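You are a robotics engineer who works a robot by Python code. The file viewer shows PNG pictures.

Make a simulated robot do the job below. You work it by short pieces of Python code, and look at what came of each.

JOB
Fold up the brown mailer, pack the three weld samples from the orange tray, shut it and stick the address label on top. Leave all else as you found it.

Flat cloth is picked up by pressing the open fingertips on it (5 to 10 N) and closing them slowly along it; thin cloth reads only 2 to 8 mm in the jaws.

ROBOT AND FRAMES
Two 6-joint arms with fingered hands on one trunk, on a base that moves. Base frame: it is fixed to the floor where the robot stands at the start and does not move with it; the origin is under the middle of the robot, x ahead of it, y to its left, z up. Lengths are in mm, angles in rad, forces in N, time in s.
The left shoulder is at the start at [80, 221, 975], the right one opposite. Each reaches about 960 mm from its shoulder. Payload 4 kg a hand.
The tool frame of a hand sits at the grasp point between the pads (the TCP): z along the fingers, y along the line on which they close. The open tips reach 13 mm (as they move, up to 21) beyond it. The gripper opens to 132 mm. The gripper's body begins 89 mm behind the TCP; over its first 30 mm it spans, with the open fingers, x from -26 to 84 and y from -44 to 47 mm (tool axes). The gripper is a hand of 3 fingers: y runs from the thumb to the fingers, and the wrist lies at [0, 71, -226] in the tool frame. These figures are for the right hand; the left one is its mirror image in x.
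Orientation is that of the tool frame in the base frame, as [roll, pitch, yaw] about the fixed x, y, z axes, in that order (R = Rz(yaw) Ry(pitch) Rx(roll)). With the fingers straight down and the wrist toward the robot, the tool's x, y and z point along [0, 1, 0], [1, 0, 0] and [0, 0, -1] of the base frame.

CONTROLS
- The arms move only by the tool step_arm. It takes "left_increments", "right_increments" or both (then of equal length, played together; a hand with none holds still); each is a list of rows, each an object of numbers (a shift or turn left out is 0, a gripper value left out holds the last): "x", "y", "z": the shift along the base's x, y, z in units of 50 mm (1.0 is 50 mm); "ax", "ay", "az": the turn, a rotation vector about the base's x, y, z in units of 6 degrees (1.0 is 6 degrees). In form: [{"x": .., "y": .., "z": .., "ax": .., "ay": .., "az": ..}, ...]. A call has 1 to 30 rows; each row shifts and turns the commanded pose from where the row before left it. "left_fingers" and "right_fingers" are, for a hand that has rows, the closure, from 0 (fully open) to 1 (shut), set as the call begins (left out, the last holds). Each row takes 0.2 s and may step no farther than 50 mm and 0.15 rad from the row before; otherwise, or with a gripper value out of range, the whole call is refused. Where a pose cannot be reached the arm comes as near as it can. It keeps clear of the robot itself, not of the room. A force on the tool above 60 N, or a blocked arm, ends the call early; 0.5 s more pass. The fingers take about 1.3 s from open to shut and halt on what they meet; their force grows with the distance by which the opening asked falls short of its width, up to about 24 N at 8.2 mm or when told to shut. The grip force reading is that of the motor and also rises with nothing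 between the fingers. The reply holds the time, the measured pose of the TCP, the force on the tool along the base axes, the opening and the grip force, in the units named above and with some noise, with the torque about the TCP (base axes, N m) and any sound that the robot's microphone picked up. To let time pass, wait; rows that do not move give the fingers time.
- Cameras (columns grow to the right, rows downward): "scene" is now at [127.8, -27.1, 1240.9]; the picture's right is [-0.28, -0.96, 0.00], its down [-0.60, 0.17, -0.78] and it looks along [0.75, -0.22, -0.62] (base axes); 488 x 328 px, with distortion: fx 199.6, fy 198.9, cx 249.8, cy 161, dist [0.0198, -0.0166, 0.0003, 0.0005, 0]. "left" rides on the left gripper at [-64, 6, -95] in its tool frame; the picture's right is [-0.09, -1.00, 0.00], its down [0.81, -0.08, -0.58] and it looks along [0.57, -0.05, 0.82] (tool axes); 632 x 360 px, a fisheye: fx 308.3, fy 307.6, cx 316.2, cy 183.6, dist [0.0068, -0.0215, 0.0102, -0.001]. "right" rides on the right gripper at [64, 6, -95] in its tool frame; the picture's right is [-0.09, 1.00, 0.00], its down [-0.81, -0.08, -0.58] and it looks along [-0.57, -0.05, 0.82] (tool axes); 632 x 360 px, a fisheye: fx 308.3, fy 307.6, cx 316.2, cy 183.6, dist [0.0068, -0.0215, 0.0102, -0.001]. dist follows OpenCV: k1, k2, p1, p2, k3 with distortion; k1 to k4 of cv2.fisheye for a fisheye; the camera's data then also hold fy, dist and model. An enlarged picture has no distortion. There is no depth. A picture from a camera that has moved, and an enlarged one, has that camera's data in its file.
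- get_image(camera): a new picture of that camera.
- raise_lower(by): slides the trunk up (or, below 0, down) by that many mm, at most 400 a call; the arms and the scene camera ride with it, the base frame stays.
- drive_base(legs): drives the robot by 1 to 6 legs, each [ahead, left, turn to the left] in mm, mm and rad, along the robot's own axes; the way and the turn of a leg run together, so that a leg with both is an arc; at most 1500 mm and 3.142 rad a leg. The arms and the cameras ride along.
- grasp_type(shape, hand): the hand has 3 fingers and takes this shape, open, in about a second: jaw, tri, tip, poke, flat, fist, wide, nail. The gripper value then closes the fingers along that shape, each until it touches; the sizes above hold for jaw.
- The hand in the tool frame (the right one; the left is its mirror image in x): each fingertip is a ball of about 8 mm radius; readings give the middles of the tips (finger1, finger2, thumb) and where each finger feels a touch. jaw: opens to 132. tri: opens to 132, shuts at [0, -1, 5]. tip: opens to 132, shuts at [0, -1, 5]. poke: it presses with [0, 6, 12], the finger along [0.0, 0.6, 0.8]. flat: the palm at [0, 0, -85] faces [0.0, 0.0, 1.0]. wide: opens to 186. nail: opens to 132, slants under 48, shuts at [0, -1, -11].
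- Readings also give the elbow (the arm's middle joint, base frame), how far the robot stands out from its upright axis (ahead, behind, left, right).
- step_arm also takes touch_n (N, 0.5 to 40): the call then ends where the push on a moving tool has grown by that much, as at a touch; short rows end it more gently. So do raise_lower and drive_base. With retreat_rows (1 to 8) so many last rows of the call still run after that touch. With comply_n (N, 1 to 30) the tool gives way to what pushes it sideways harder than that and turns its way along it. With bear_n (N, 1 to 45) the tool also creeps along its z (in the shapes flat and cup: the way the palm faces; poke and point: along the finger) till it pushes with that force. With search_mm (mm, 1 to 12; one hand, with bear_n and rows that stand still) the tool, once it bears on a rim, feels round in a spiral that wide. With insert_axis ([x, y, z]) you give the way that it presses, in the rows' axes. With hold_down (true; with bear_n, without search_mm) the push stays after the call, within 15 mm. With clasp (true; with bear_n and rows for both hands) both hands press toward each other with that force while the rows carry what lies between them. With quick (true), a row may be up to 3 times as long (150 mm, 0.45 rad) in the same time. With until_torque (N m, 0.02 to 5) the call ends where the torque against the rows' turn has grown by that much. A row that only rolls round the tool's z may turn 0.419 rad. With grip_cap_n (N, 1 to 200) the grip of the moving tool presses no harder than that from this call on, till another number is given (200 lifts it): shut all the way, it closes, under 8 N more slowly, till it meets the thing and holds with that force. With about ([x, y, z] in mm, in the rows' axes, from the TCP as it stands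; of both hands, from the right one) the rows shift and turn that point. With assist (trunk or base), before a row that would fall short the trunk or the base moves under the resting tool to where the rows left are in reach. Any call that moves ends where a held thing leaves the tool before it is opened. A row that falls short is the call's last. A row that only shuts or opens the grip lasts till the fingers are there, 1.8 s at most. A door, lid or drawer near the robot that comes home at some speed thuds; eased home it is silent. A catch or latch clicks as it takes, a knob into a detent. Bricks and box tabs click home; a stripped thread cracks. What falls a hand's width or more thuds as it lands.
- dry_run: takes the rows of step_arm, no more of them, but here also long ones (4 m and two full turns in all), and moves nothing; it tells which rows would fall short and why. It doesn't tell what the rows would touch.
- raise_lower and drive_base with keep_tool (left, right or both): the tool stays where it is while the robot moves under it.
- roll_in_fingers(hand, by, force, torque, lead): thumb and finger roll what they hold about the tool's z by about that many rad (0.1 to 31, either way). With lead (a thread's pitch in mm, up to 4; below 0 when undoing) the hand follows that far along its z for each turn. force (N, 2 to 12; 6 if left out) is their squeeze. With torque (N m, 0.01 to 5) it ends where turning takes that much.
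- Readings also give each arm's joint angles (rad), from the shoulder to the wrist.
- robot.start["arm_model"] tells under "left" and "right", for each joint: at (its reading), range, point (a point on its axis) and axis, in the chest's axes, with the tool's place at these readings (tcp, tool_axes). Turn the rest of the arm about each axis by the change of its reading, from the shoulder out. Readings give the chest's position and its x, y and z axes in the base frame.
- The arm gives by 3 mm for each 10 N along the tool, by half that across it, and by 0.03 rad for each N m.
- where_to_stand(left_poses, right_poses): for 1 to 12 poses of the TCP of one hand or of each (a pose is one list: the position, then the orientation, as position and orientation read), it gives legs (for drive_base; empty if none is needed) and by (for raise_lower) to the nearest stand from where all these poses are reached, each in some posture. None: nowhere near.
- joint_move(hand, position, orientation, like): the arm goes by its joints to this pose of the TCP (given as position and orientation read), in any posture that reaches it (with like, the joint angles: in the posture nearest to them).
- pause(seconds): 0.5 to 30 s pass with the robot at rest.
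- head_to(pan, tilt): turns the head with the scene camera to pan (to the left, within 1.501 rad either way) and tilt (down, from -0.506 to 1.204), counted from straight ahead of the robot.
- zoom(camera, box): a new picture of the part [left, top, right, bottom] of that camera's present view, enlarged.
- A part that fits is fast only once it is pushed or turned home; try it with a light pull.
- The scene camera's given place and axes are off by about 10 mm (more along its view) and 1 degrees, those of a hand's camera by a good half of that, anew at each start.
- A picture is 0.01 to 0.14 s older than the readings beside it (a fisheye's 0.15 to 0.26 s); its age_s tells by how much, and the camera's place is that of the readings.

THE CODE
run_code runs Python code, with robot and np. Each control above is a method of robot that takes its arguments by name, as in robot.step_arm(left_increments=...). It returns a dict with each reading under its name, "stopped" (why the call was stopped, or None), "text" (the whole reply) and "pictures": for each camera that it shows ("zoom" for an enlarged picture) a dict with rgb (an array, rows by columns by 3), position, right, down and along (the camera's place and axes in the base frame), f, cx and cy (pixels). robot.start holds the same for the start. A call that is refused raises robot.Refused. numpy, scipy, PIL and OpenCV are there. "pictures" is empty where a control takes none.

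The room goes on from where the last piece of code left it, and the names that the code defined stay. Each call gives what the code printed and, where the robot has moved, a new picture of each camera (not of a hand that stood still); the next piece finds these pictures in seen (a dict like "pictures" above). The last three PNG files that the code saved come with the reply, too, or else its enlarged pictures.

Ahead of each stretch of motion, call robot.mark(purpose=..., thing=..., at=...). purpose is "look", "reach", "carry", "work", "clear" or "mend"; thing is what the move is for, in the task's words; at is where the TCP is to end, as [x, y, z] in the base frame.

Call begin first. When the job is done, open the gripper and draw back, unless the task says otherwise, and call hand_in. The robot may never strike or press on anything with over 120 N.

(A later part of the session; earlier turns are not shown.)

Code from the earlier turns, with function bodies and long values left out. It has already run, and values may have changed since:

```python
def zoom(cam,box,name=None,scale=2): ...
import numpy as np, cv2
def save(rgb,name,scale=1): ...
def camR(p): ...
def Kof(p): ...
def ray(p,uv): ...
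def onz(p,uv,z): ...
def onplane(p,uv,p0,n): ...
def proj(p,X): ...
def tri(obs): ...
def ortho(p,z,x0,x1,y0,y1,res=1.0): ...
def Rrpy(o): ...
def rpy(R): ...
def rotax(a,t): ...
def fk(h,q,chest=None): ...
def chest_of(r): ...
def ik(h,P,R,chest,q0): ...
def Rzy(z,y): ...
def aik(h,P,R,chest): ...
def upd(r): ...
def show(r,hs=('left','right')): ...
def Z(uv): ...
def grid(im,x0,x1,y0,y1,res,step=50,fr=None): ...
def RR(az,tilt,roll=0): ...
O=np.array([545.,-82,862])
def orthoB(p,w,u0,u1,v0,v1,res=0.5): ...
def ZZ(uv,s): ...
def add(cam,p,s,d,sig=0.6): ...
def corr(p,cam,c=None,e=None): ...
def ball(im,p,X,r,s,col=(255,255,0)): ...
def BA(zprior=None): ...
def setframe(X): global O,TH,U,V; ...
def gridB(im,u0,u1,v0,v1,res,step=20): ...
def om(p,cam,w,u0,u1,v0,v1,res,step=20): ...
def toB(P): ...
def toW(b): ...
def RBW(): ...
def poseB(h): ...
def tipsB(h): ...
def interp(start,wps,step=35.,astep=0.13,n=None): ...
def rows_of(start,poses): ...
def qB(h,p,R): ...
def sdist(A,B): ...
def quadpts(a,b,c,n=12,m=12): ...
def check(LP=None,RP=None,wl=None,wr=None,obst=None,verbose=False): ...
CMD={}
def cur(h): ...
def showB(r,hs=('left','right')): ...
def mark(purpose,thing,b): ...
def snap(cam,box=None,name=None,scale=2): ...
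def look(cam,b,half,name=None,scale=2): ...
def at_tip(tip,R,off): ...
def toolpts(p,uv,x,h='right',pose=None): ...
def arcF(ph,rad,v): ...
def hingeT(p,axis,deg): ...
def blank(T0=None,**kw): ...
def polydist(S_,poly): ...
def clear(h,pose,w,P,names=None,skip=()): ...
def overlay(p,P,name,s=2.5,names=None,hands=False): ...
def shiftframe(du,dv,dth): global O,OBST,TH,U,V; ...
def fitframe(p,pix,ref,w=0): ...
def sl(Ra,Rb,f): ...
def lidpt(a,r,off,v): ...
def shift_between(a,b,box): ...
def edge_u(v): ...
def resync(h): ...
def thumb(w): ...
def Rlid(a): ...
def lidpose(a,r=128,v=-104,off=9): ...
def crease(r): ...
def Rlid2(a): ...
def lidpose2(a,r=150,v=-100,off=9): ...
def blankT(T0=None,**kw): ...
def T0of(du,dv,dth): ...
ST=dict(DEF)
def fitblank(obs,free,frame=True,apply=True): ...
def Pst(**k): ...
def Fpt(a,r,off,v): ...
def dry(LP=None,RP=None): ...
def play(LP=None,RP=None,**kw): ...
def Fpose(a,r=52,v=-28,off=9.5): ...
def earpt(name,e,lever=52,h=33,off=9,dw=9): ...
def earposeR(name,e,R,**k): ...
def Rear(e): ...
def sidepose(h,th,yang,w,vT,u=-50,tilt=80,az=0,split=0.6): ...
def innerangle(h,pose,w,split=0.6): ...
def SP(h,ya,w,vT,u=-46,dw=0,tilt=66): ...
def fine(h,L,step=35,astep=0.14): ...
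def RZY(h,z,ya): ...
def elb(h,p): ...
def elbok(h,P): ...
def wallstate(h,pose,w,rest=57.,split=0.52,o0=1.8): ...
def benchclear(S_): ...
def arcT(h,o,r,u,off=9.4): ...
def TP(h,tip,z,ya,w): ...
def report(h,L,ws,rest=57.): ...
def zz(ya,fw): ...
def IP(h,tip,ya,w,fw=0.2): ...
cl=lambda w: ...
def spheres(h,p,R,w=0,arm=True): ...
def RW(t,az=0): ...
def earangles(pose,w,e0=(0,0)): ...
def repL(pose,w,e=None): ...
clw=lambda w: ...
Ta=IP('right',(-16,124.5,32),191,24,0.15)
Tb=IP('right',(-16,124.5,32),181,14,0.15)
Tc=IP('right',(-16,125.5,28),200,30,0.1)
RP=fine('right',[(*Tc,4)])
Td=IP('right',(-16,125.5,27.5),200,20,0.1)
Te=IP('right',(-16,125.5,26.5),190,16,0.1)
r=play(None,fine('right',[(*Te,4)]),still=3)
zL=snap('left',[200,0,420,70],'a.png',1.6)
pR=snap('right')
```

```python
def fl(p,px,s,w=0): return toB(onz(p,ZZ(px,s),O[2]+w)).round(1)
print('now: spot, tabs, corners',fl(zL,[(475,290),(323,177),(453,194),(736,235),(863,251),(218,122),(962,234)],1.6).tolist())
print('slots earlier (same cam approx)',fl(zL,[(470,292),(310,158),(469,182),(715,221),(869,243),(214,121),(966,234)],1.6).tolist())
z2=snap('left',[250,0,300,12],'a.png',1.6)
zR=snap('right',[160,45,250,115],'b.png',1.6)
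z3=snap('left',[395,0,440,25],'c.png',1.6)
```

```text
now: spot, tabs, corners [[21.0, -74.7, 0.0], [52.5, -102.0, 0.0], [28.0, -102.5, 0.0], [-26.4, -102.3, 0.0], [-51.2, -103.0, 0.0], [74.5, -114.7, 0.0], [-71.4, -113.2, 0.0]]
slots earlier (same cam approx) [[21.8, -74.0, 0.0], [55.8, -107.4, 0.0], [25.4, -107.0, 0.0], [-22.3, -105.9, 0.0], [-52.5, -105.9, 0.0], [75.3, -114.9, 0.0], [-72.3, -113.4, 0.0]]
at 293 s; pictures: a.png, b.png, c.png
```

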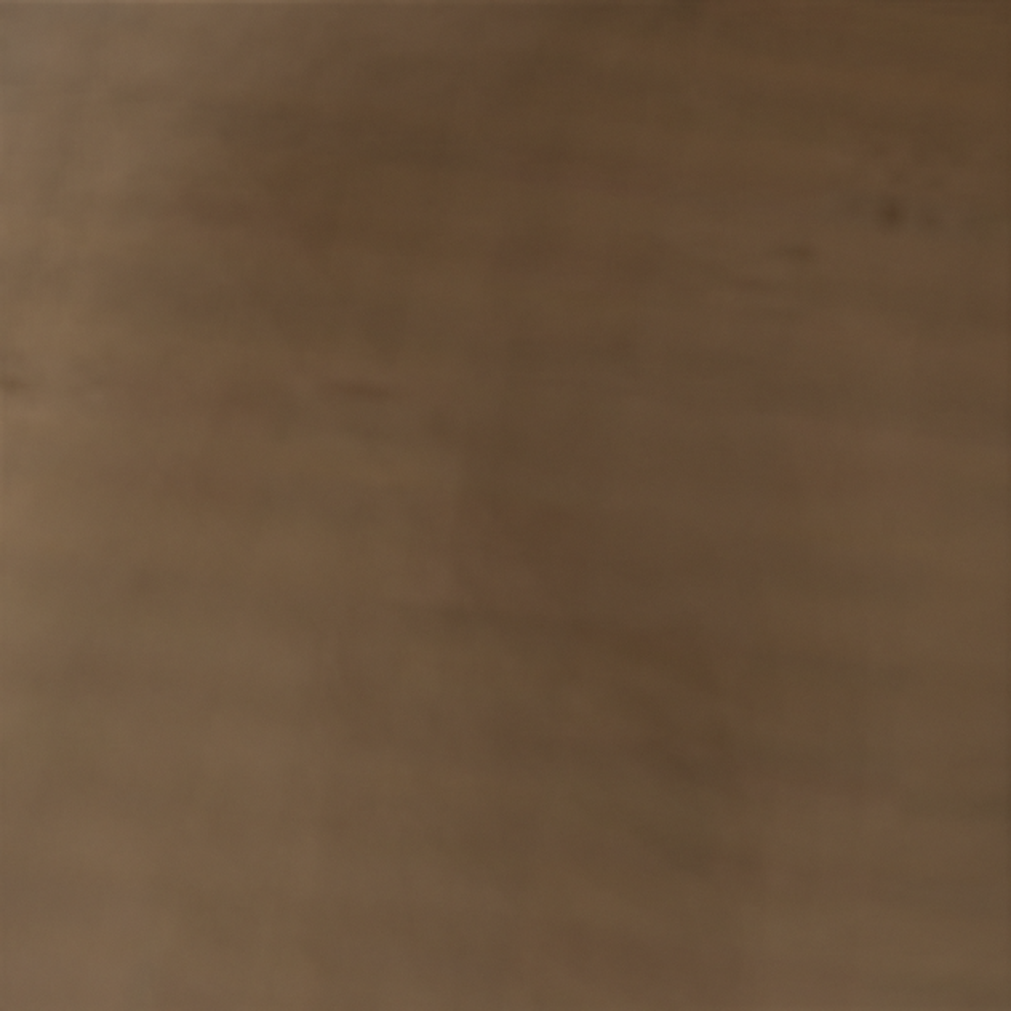

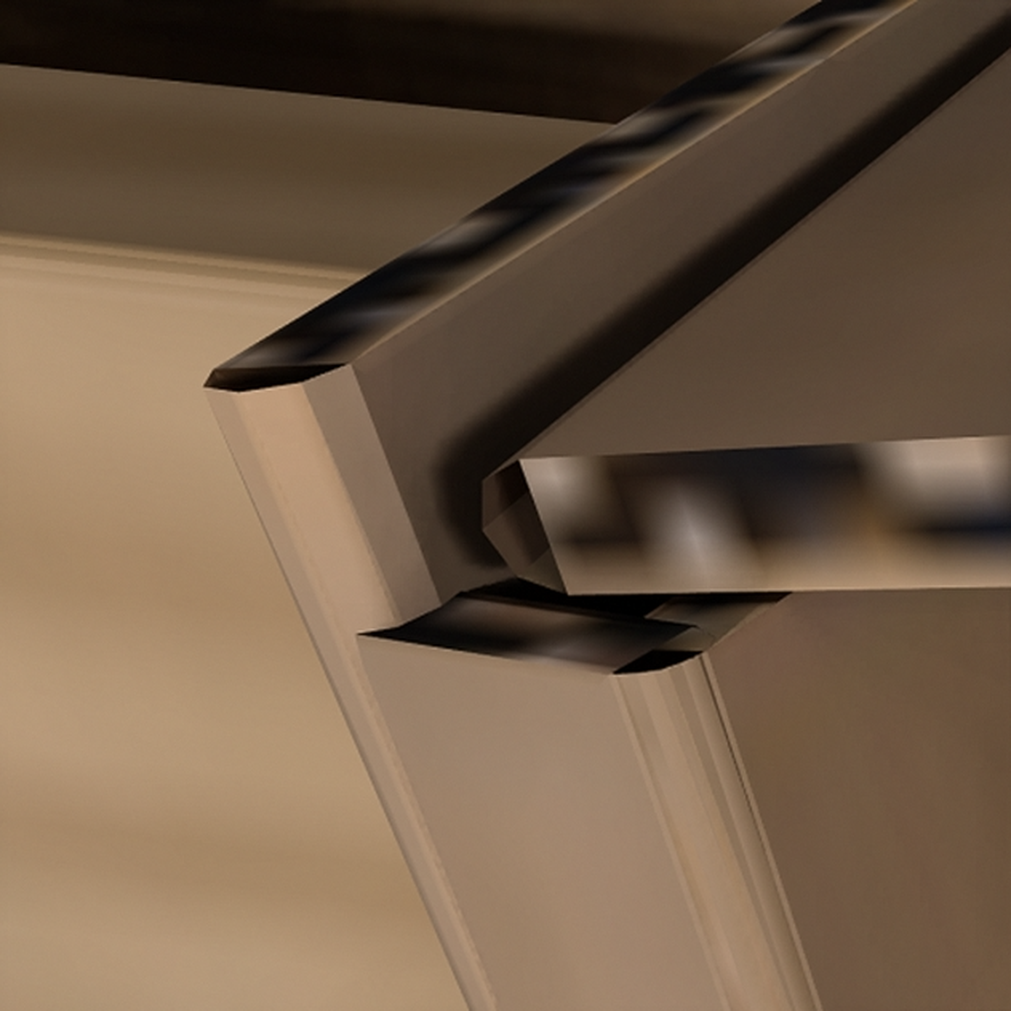

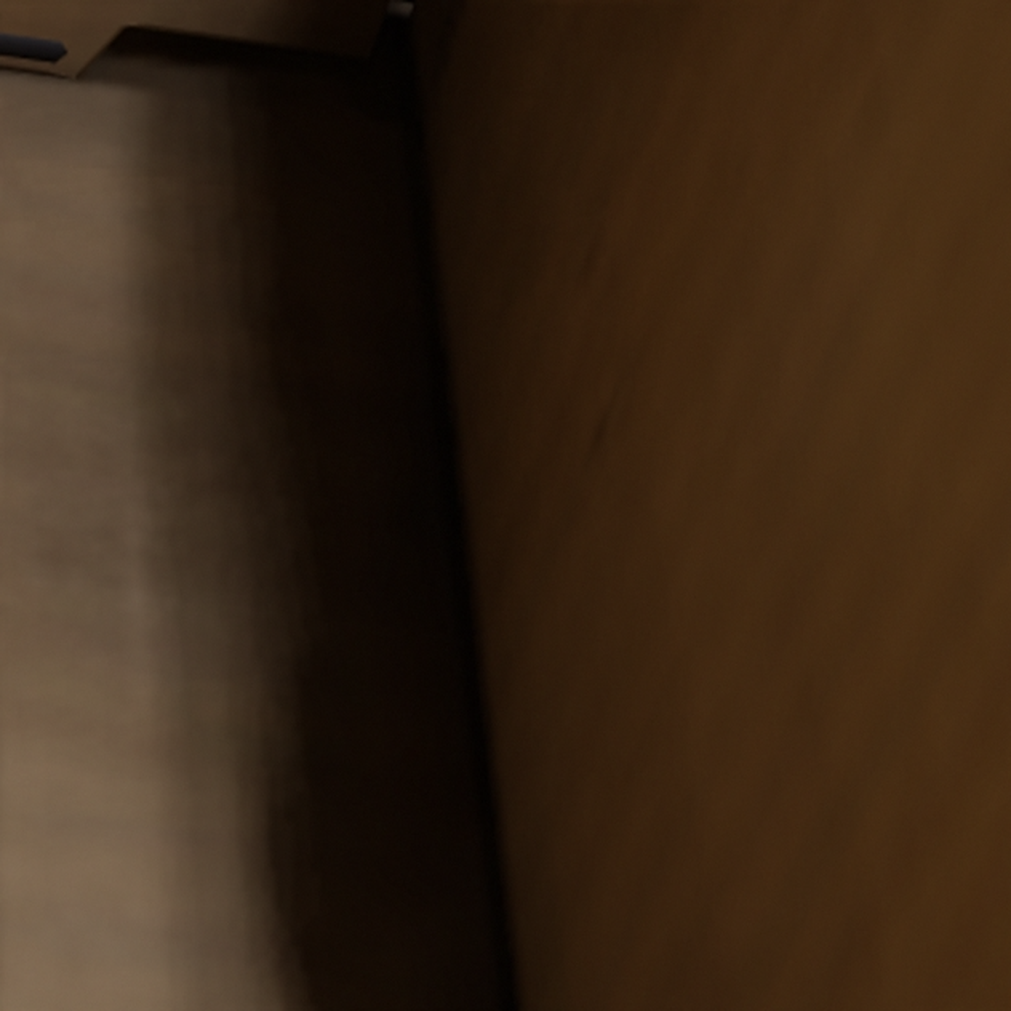

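```python
resync('right')
Tc=IP('right',(-16,126,26.5),204,21,0.08); report('right',[Tc],[21],rest=85)
RP=fine('right',[(*Tc,4)]); assert dry(None,RP)
r=play([cur('left')],RP,rf=cl(22),lf=0.10); print(r['right_fingertips'])
Td=(Tc[0]+np.array([0,-3,-1.5]),Tc[1])
r=play(None,fine('right',[(*Td,4)]),rf=1.0,still=4); print(r['right_fingertips'])
zL=snap('left',[200,0,420,70],'a.png',1.6)
pR=snap('right'); save(pR['rgb'],'b.png',2)
```

```text
0 o 92 th 172 T [-16.0, -124.0, 27.0] f [-28.0, -92.0, 11.0] [-4.0, -92.0, 12.0] bench 4 min eFR 2.0 hand 40 obst 167 mg 0.30 [165.0, -175.0, -352.0]
L [-0.9, 100.3, 27.8] z [0.03, -0.86, -0.51] y [1.0, 0.04, -0.0] F [0.2, 0.8, -0.3] w 164.7 g 0.0 tips [[83.9, 99.8, 39.8], [82.7, 111.2, 18.2], [-91.8, 103.2, 31.2]]
R [-14.5, -105.8, 23.8] z [0.09, -0.4, -0.91] y [0.0, 0.92, -0.4] F [-0.5, -2.7, 3.1] w 22.6 g 0.1 tips [[-25.7, -96.1, 14.5], [-2.8, -97.0, 17.1], [-14.4, -125.3, 29.9]]
  | left_touch: [[-12.2, 74.5, -19.1], -, [-3.5, -75.9, -19.6]]
  | right_touch: [[11.9, 6.4, 8.6], [-11.1, 5.2, 7.0], [0.3, -14.1, -0.7]]
[[11.6, 12.6, 3.6], [-11.4, 10.7, 3.7], [0.1, -20.3, 2.3]]
R [-13.9, -106.7, 20.8] z [0.09, -0.4, -0.91] y [0.0, 0.92, -0.4] F [-0.9, 0.7, 5.3] w 16.7 g 24.3 tips [[-26.1, -101.2, 14.0], [-1.7, -100.8, 16.3], [-14.0, -122.0, 25.9]]
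  | left_mean force: [-0.4, 0.86, -0.48]
  | left_touch: [[-11.7, 74.6, -18.2], -, [-4.2, -76.6, -19.8]]
  | right_mean force: [-0.28, 0.89, 4.91]
  | right_touch: [[12.5, 3.1, 6.8], [-9.7, 1.7, 6.5], [-0.1, -11.4, -1.3]]
[[12.6, 7.8, 3.0], [-12.0, 7.2, 2.8], [0.2, -16.0, 1.4]]
at 297 s; pictures: scene, right, left, a.png, b.png
```

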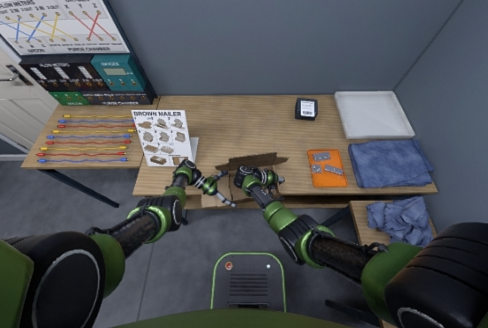

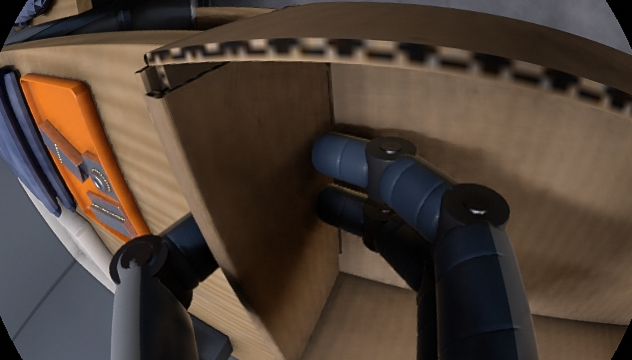

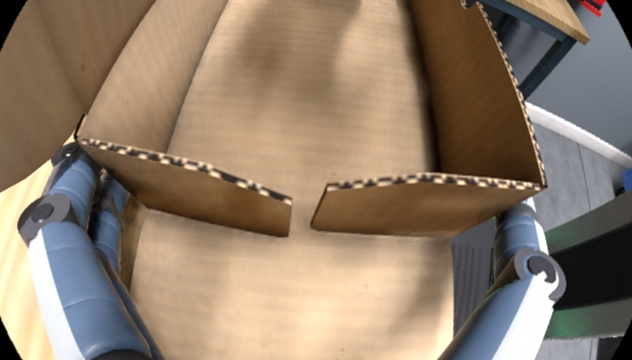

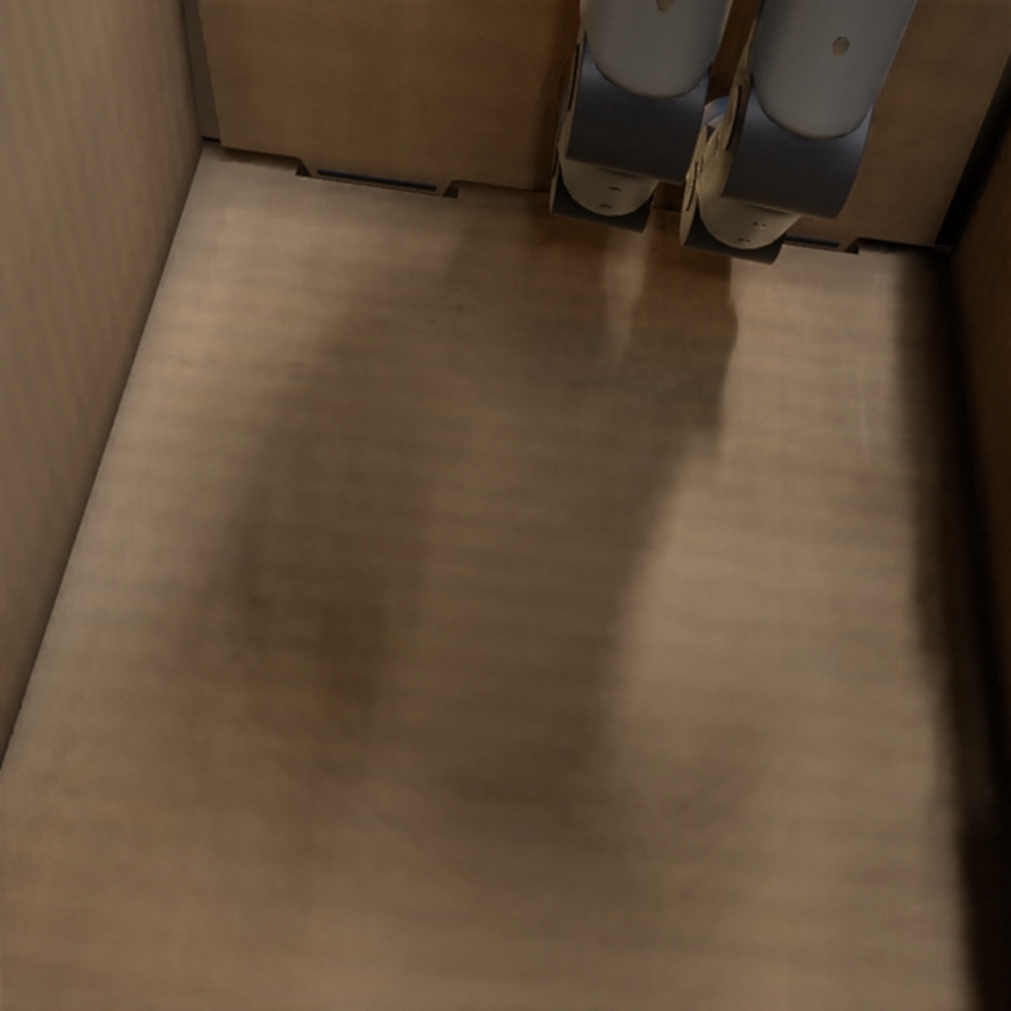

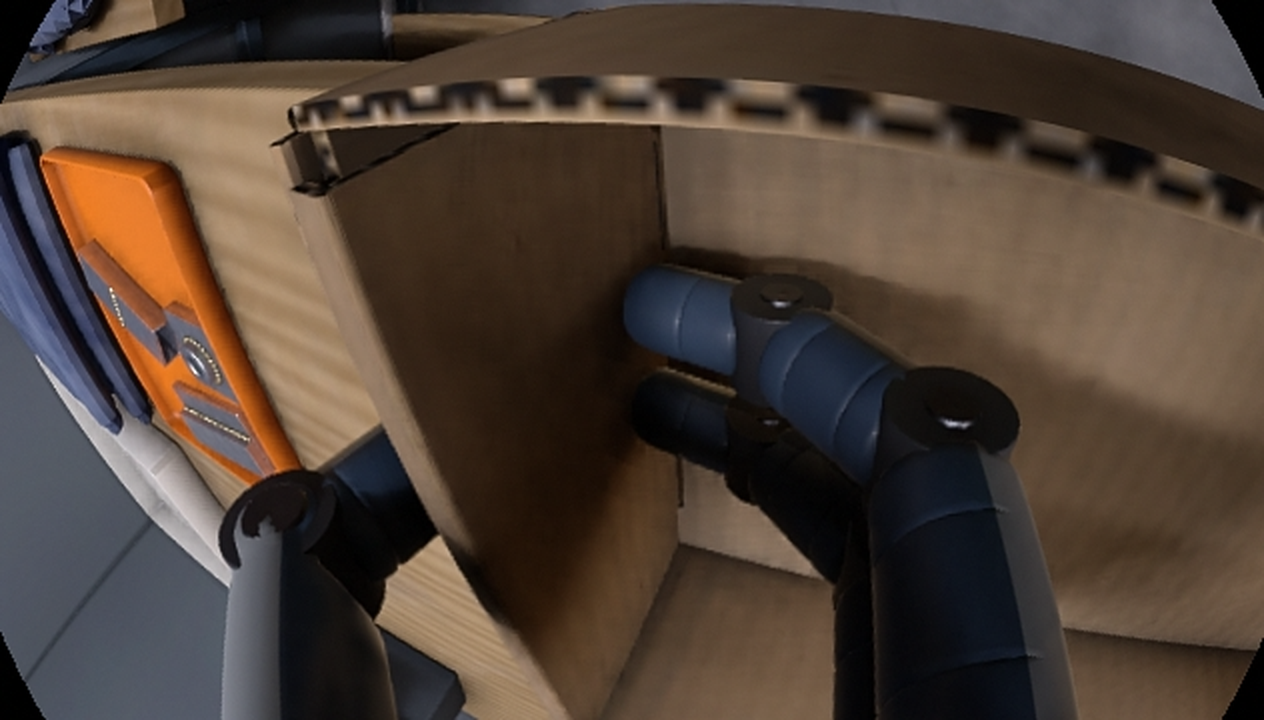

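```python
def sounds(r): return [l for l in r['text'].split('\n') if not l.startswith(('left_','right_','clock','trunk','robot x','stands','chest','head','stops','left joints','right joints'))]
r=robot.step_arm(left_increments=[{}]*3,left_fingers=0.3,grip_cap_n=6); showB(r,('left',)); print(sounds(r))
r=robot.step_arm(right_increments=[{}]*6,bear_n=22,insert_axis=[0,0,-1]); showB(r,('right',)); print(sounds(r)); CMD.pop('right',None)
zL=snap('left',[200,0,420,70],'a.png',1.6)
pR=snap('right'); save(pR['rgb'],'b.png',2)
```

```text
L [-1.3, 101.4, 27.9] z [0.03, -0.86, -0.52] y [1.0, 0.03, -0.0] F [-1.2, 2.2, 1.3] w 159.4 g 5.3 tips [[85.1, 100.3, 39.0], [81.1, 110.7, 17.6], [-90.5, 103.1, 30.6]]
  | left_mean force: [-0.89, 1.67, 0.52]
  | left_touch: [[-13.6, 75.1, -19.0], [11.4, 76.4, -3.7], [-2.5, -75.4, -19.0]]
  | right_mean force: [-0.36, 0.13, 4.99]
  | right_touch: [[12.0, 2.9, 7.8], [-10.2, 1.8, 7.2], [-0.4, -10.7, -0.5]]
[]
R [-13.2, -106.4, 17.6] z [0.09, -0.4, -0.91] y [0.01, 0.92, -0.4] F [-3.5, 2.4, 19.3] w 17.8 g 24.4 tips [[-25.3, -102.9, 12.9], [-1.0, -102.9, 14.7], [-13.2, -124.1, 22.1]]
  | left_mean force: [-0.42, 2.0, -0.03]
  | left_touch: [[-12.5, 75.6, -18.0], [10.7, 75.8, -3.5], [-1.7, -76.1, -16.8]]
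  | right_mean force: [-2.67, -0.37, 16.07]
  | right_touch: [[14.3, 1.1, 8.7], [-8.4, 0.1, 7.8], [0.2, -13.4, -0.5]]
[]
at 300 s; pictures: scene, right, left, a.png, b.png
```

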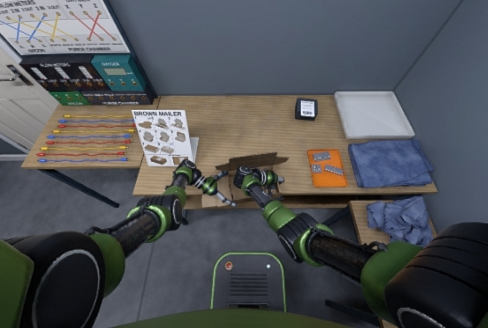

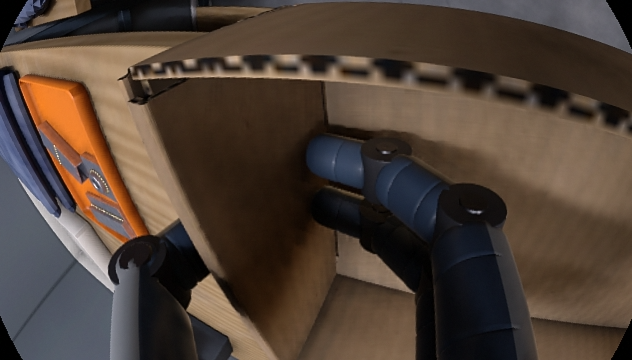

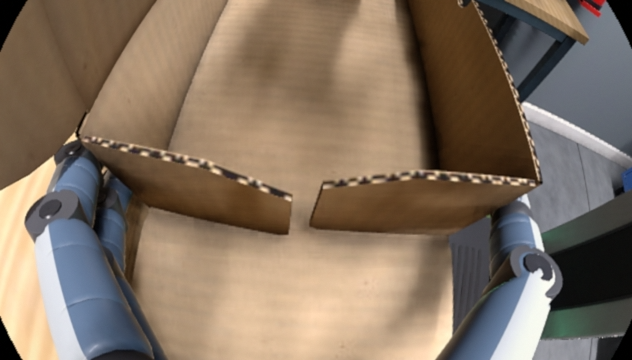

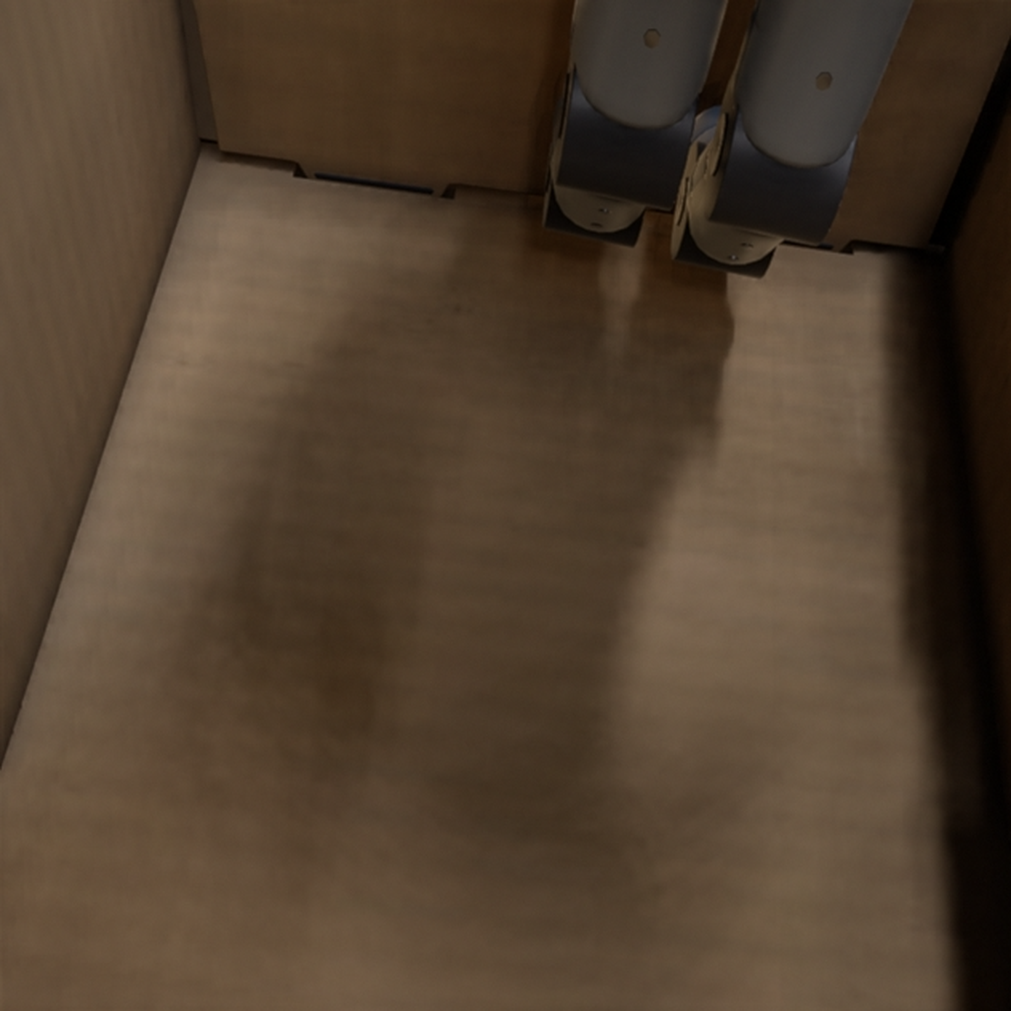

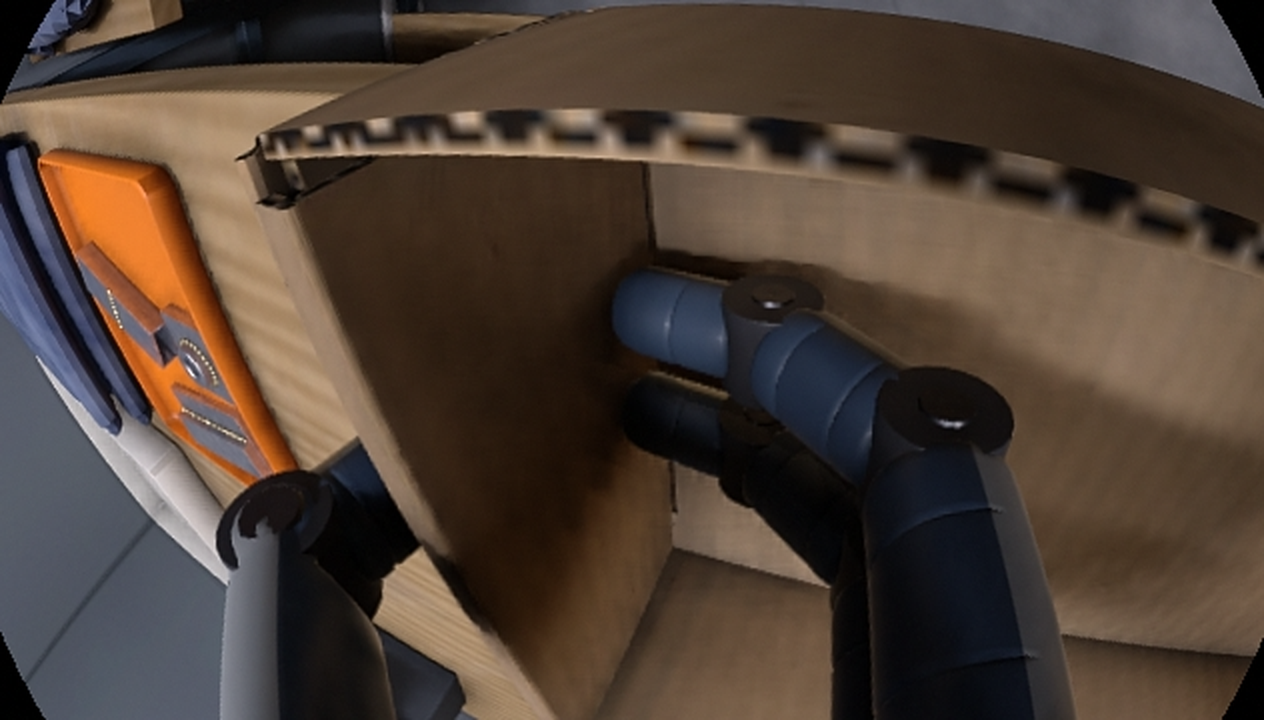

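```python
z2=snap('left',[225,0,335,4],'a.png',1.6)
zR=snap('right',[105,45,185,125],'b.png',1.6)
print(r['text'])
```

```text
clock: 299.8
left_position: [347.6, -38.6, 881.4]
left_orientation: [-3.141, 1.03, 1.954]
left_contact_force: [0.3, 2.5, 0.8]
left_mean force: [-0.42, 2.0, -0.03]
left_ft_torque: [-0.04, 0.02, -0.07]
left_gripper_width: 160.1
left_grasp_force: 4.7
left_shape: wide
left_fingertips: [[-11.8, 86.0, -2.1], [12.1, 82.7, -0.5], [0.2, -89.1, -5.1]]
left_touch: [[-12.5, 75.6, -18.0], [10.7, 75.8, -3.5], [-1.7, -76.1, -16.8]]
left_joint angles: [0.141, 0.377, 0.0, 0.565, 0.794, -1.836, -0.522]
left_elbow: [100.3, 80.1, 1232.7]
right_position: [407.6, -238.0, 870.8]
right_orientation: [-2.725, 0.085, -2.762]
right_contact_force: [-4.1, 1.1, 19.3]
right_mean force: [-2.67, -0.37, 16.07]
right_ft_torque: [0.12, 0.08, -0.05]
right_gripper_width: 17.8
right_grasp_force: 24.4
right_shape: jaw
right_fingertips: [[12.3, 5.1, 1.8], [-12.0, 4.5, 2.3], [0.1, -18.0, 3.0]]
right_touch: [[14.3, 1.1, 8.7], [-8.4, 0.1, 7.8], [0.2, -13.4, -0.5]]
right_joint angles: [-0.585, 0.276, 0.0, 0.902, -1.012, -1.691, -0.967]
right_elbow: [119.9, -312.4, 1213.5]
right joints allow a turn about the tool's z of: [4.189, -1.745]
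trunk travel left (down, up): [-818.0, 22.0]
robot x, y, heading: [-98.5, -204.4, 0.19]
stands out: [571.0, 290.0, 341.0, 318.0]
chest position: [-99.8, -203.0, 1565.1]
chest axes: [[0.9816, 0.1908, -0.0004], [-0.1908, 0.9816, -0.0015], [0.0001, 0.0015, 1.0]]
head pan, tilt: [-0.002, 1.049]
stops so far: 1
at 300 s; pictures: a.png, b.png
```

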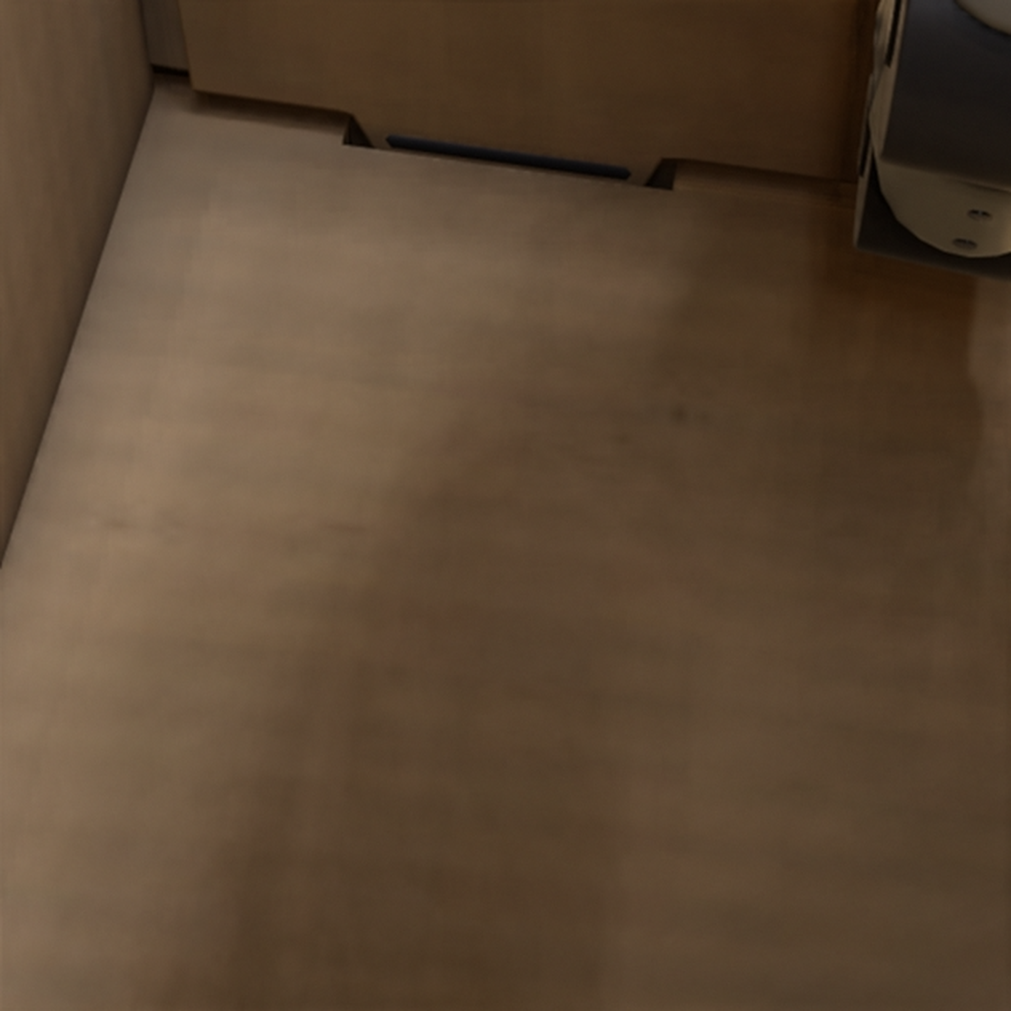

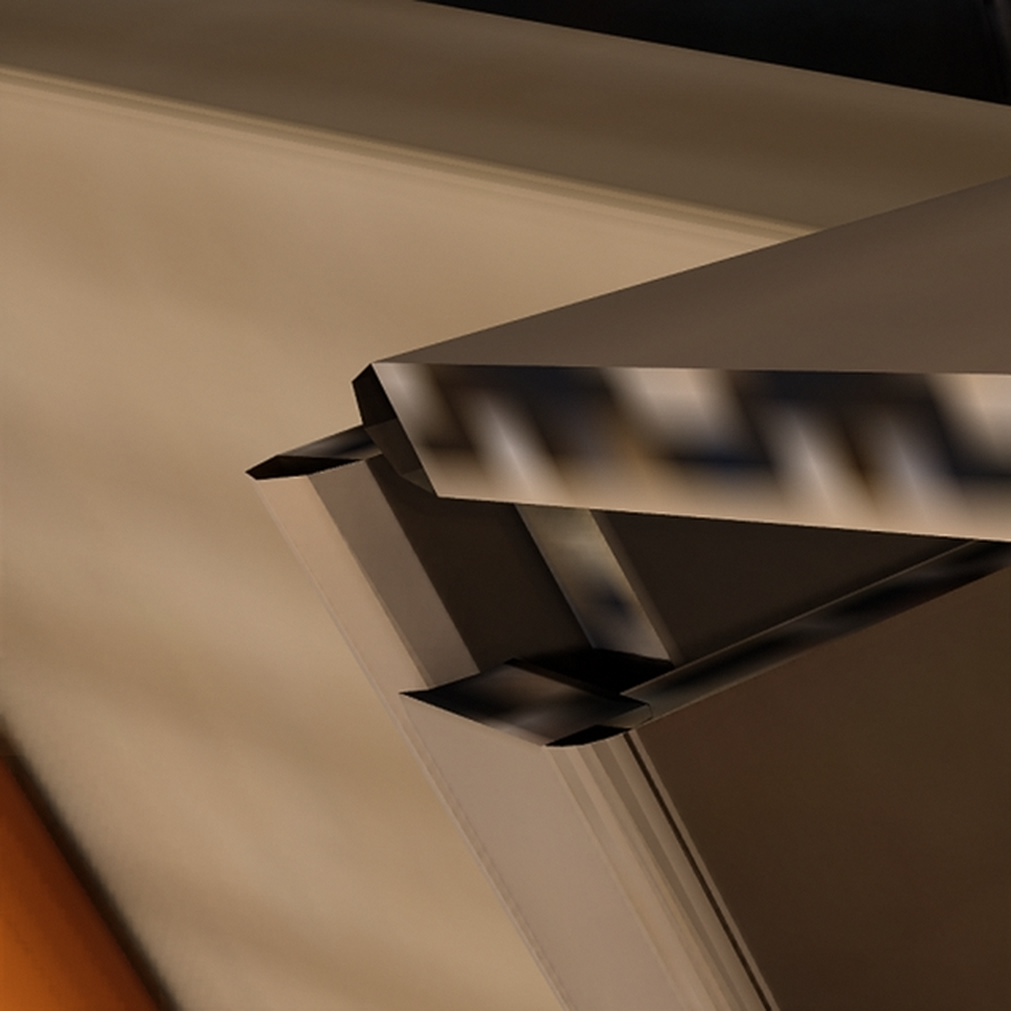

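```python
r=robot.step_arm(right_increments=[{}]*6,bear_n=36,insert_axis=[0,0,-1]); showB(r,('right',)); print(sounds(r)); print(r['right_fingertips'])
z2=snap('left',[225,0,335,4],'a.png',1.6)
zR=snap('right',[105,45,185,125],'b.png',1.6)
```

```text
R [-11.8, -104.1, 10.0] z [0.09, -0.4, -0.91] y [0.01, 0.91, -0.41] F [-2.8, 4.9, 27.9] w 18.8 g 24.1 tips [[-23.7, -102.6, 9.4], [0.3, -101.7, 10.3], [-11.3, -123.7, 15.1]]
  | left_mean force: [0.07, 1.55, -0.21]
  | left_touch: [[-12.4, 74.7, -17.7], [10.8, 75.1, -4.1], [-1.7, -76.1, -15.5]]
  | right_mean force: [-5.13, 2.3, 25.57]
  | right_touch: [[15.9, -2.0, 7.5], [-7.5, -1.7, 6.7], [-0.3, -14.6, 0.4]]
  | heard: click, click
['heard: click, click']
[[11.8, 1.5, -1.1], [-12.2, 2.1, -0.1], [-0.3, -20.0, 3.4]]
at 302 s; pictures: scene, right, a.png, b.png
```

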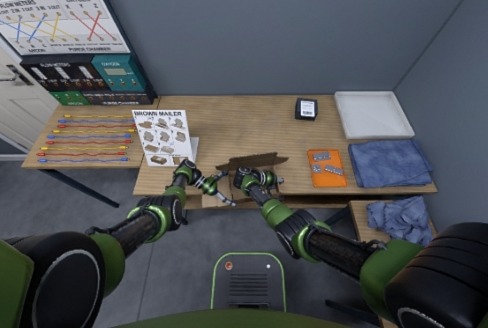

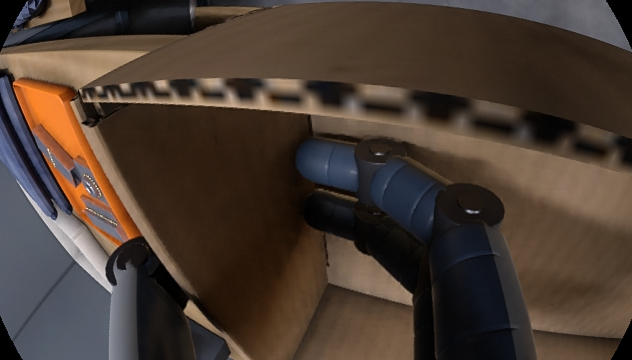

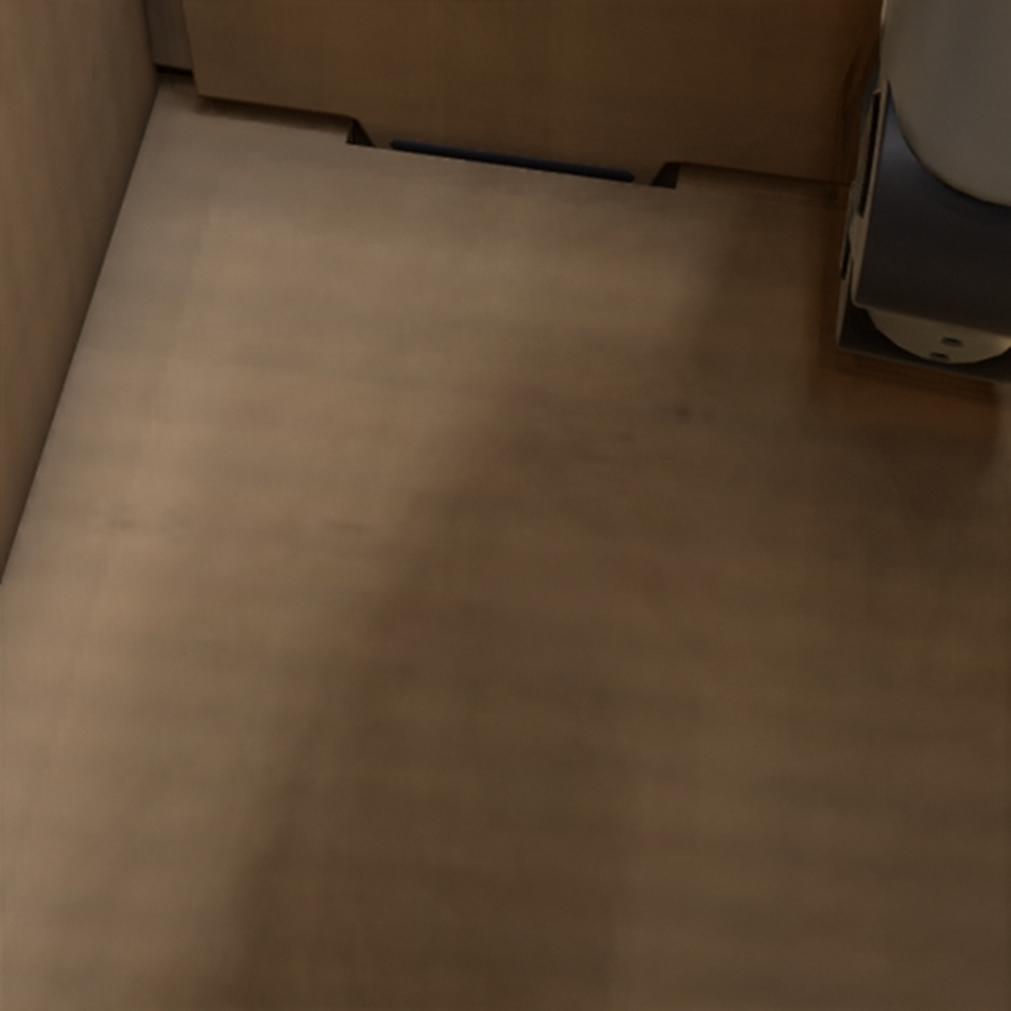

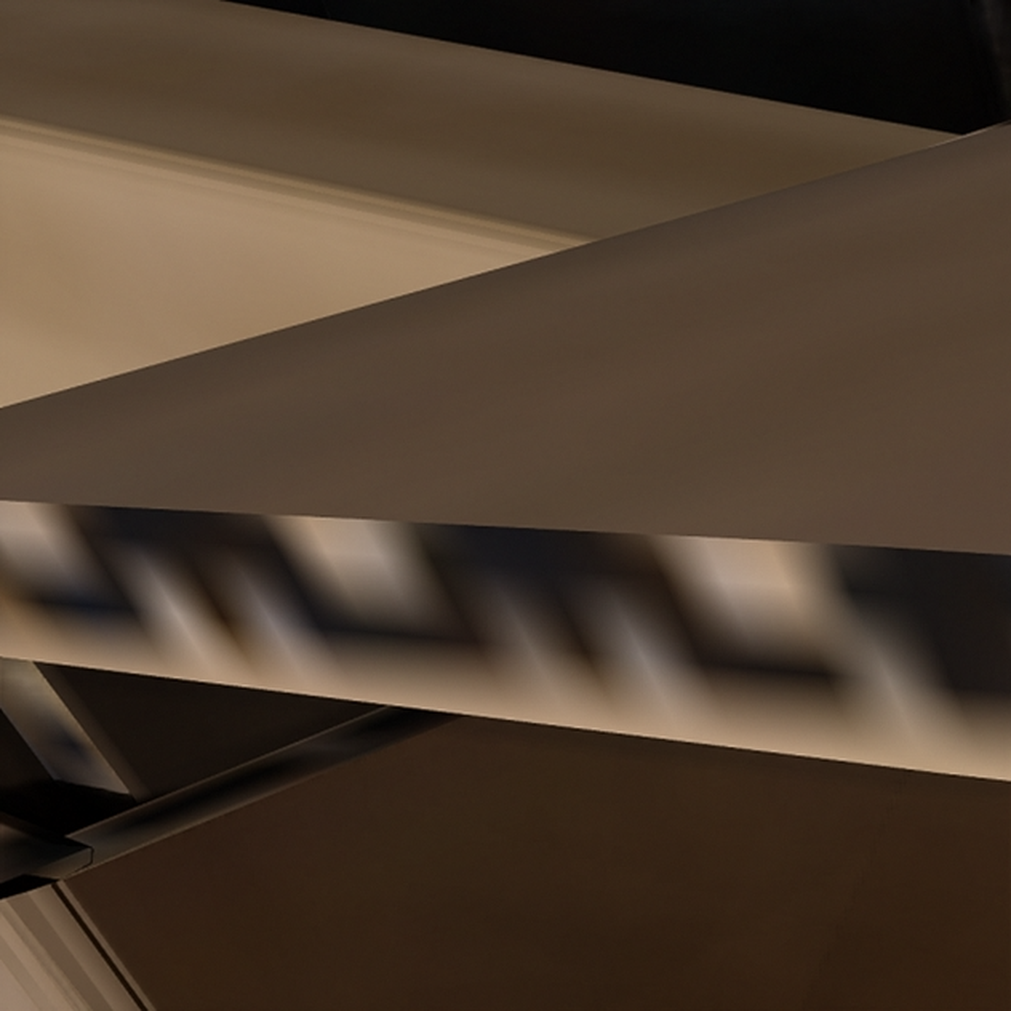

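```python
ST.update(oR=90,bR=75,iR=105,F=87,B=88,eFR=90,eBR=90)
pL=snap('left'); overlay(pL,Pst(),'c.png',2)
pS=look('scene',[0,60,20],70); overlay(pS,Pst(),'a.png',2.5)
zL=snap('left',[200,0,420,70]); overlay(zL,Pst(),'b.png',1.6)
```

```text
at 302 s; pictures: c.png, a.png, b.png
```

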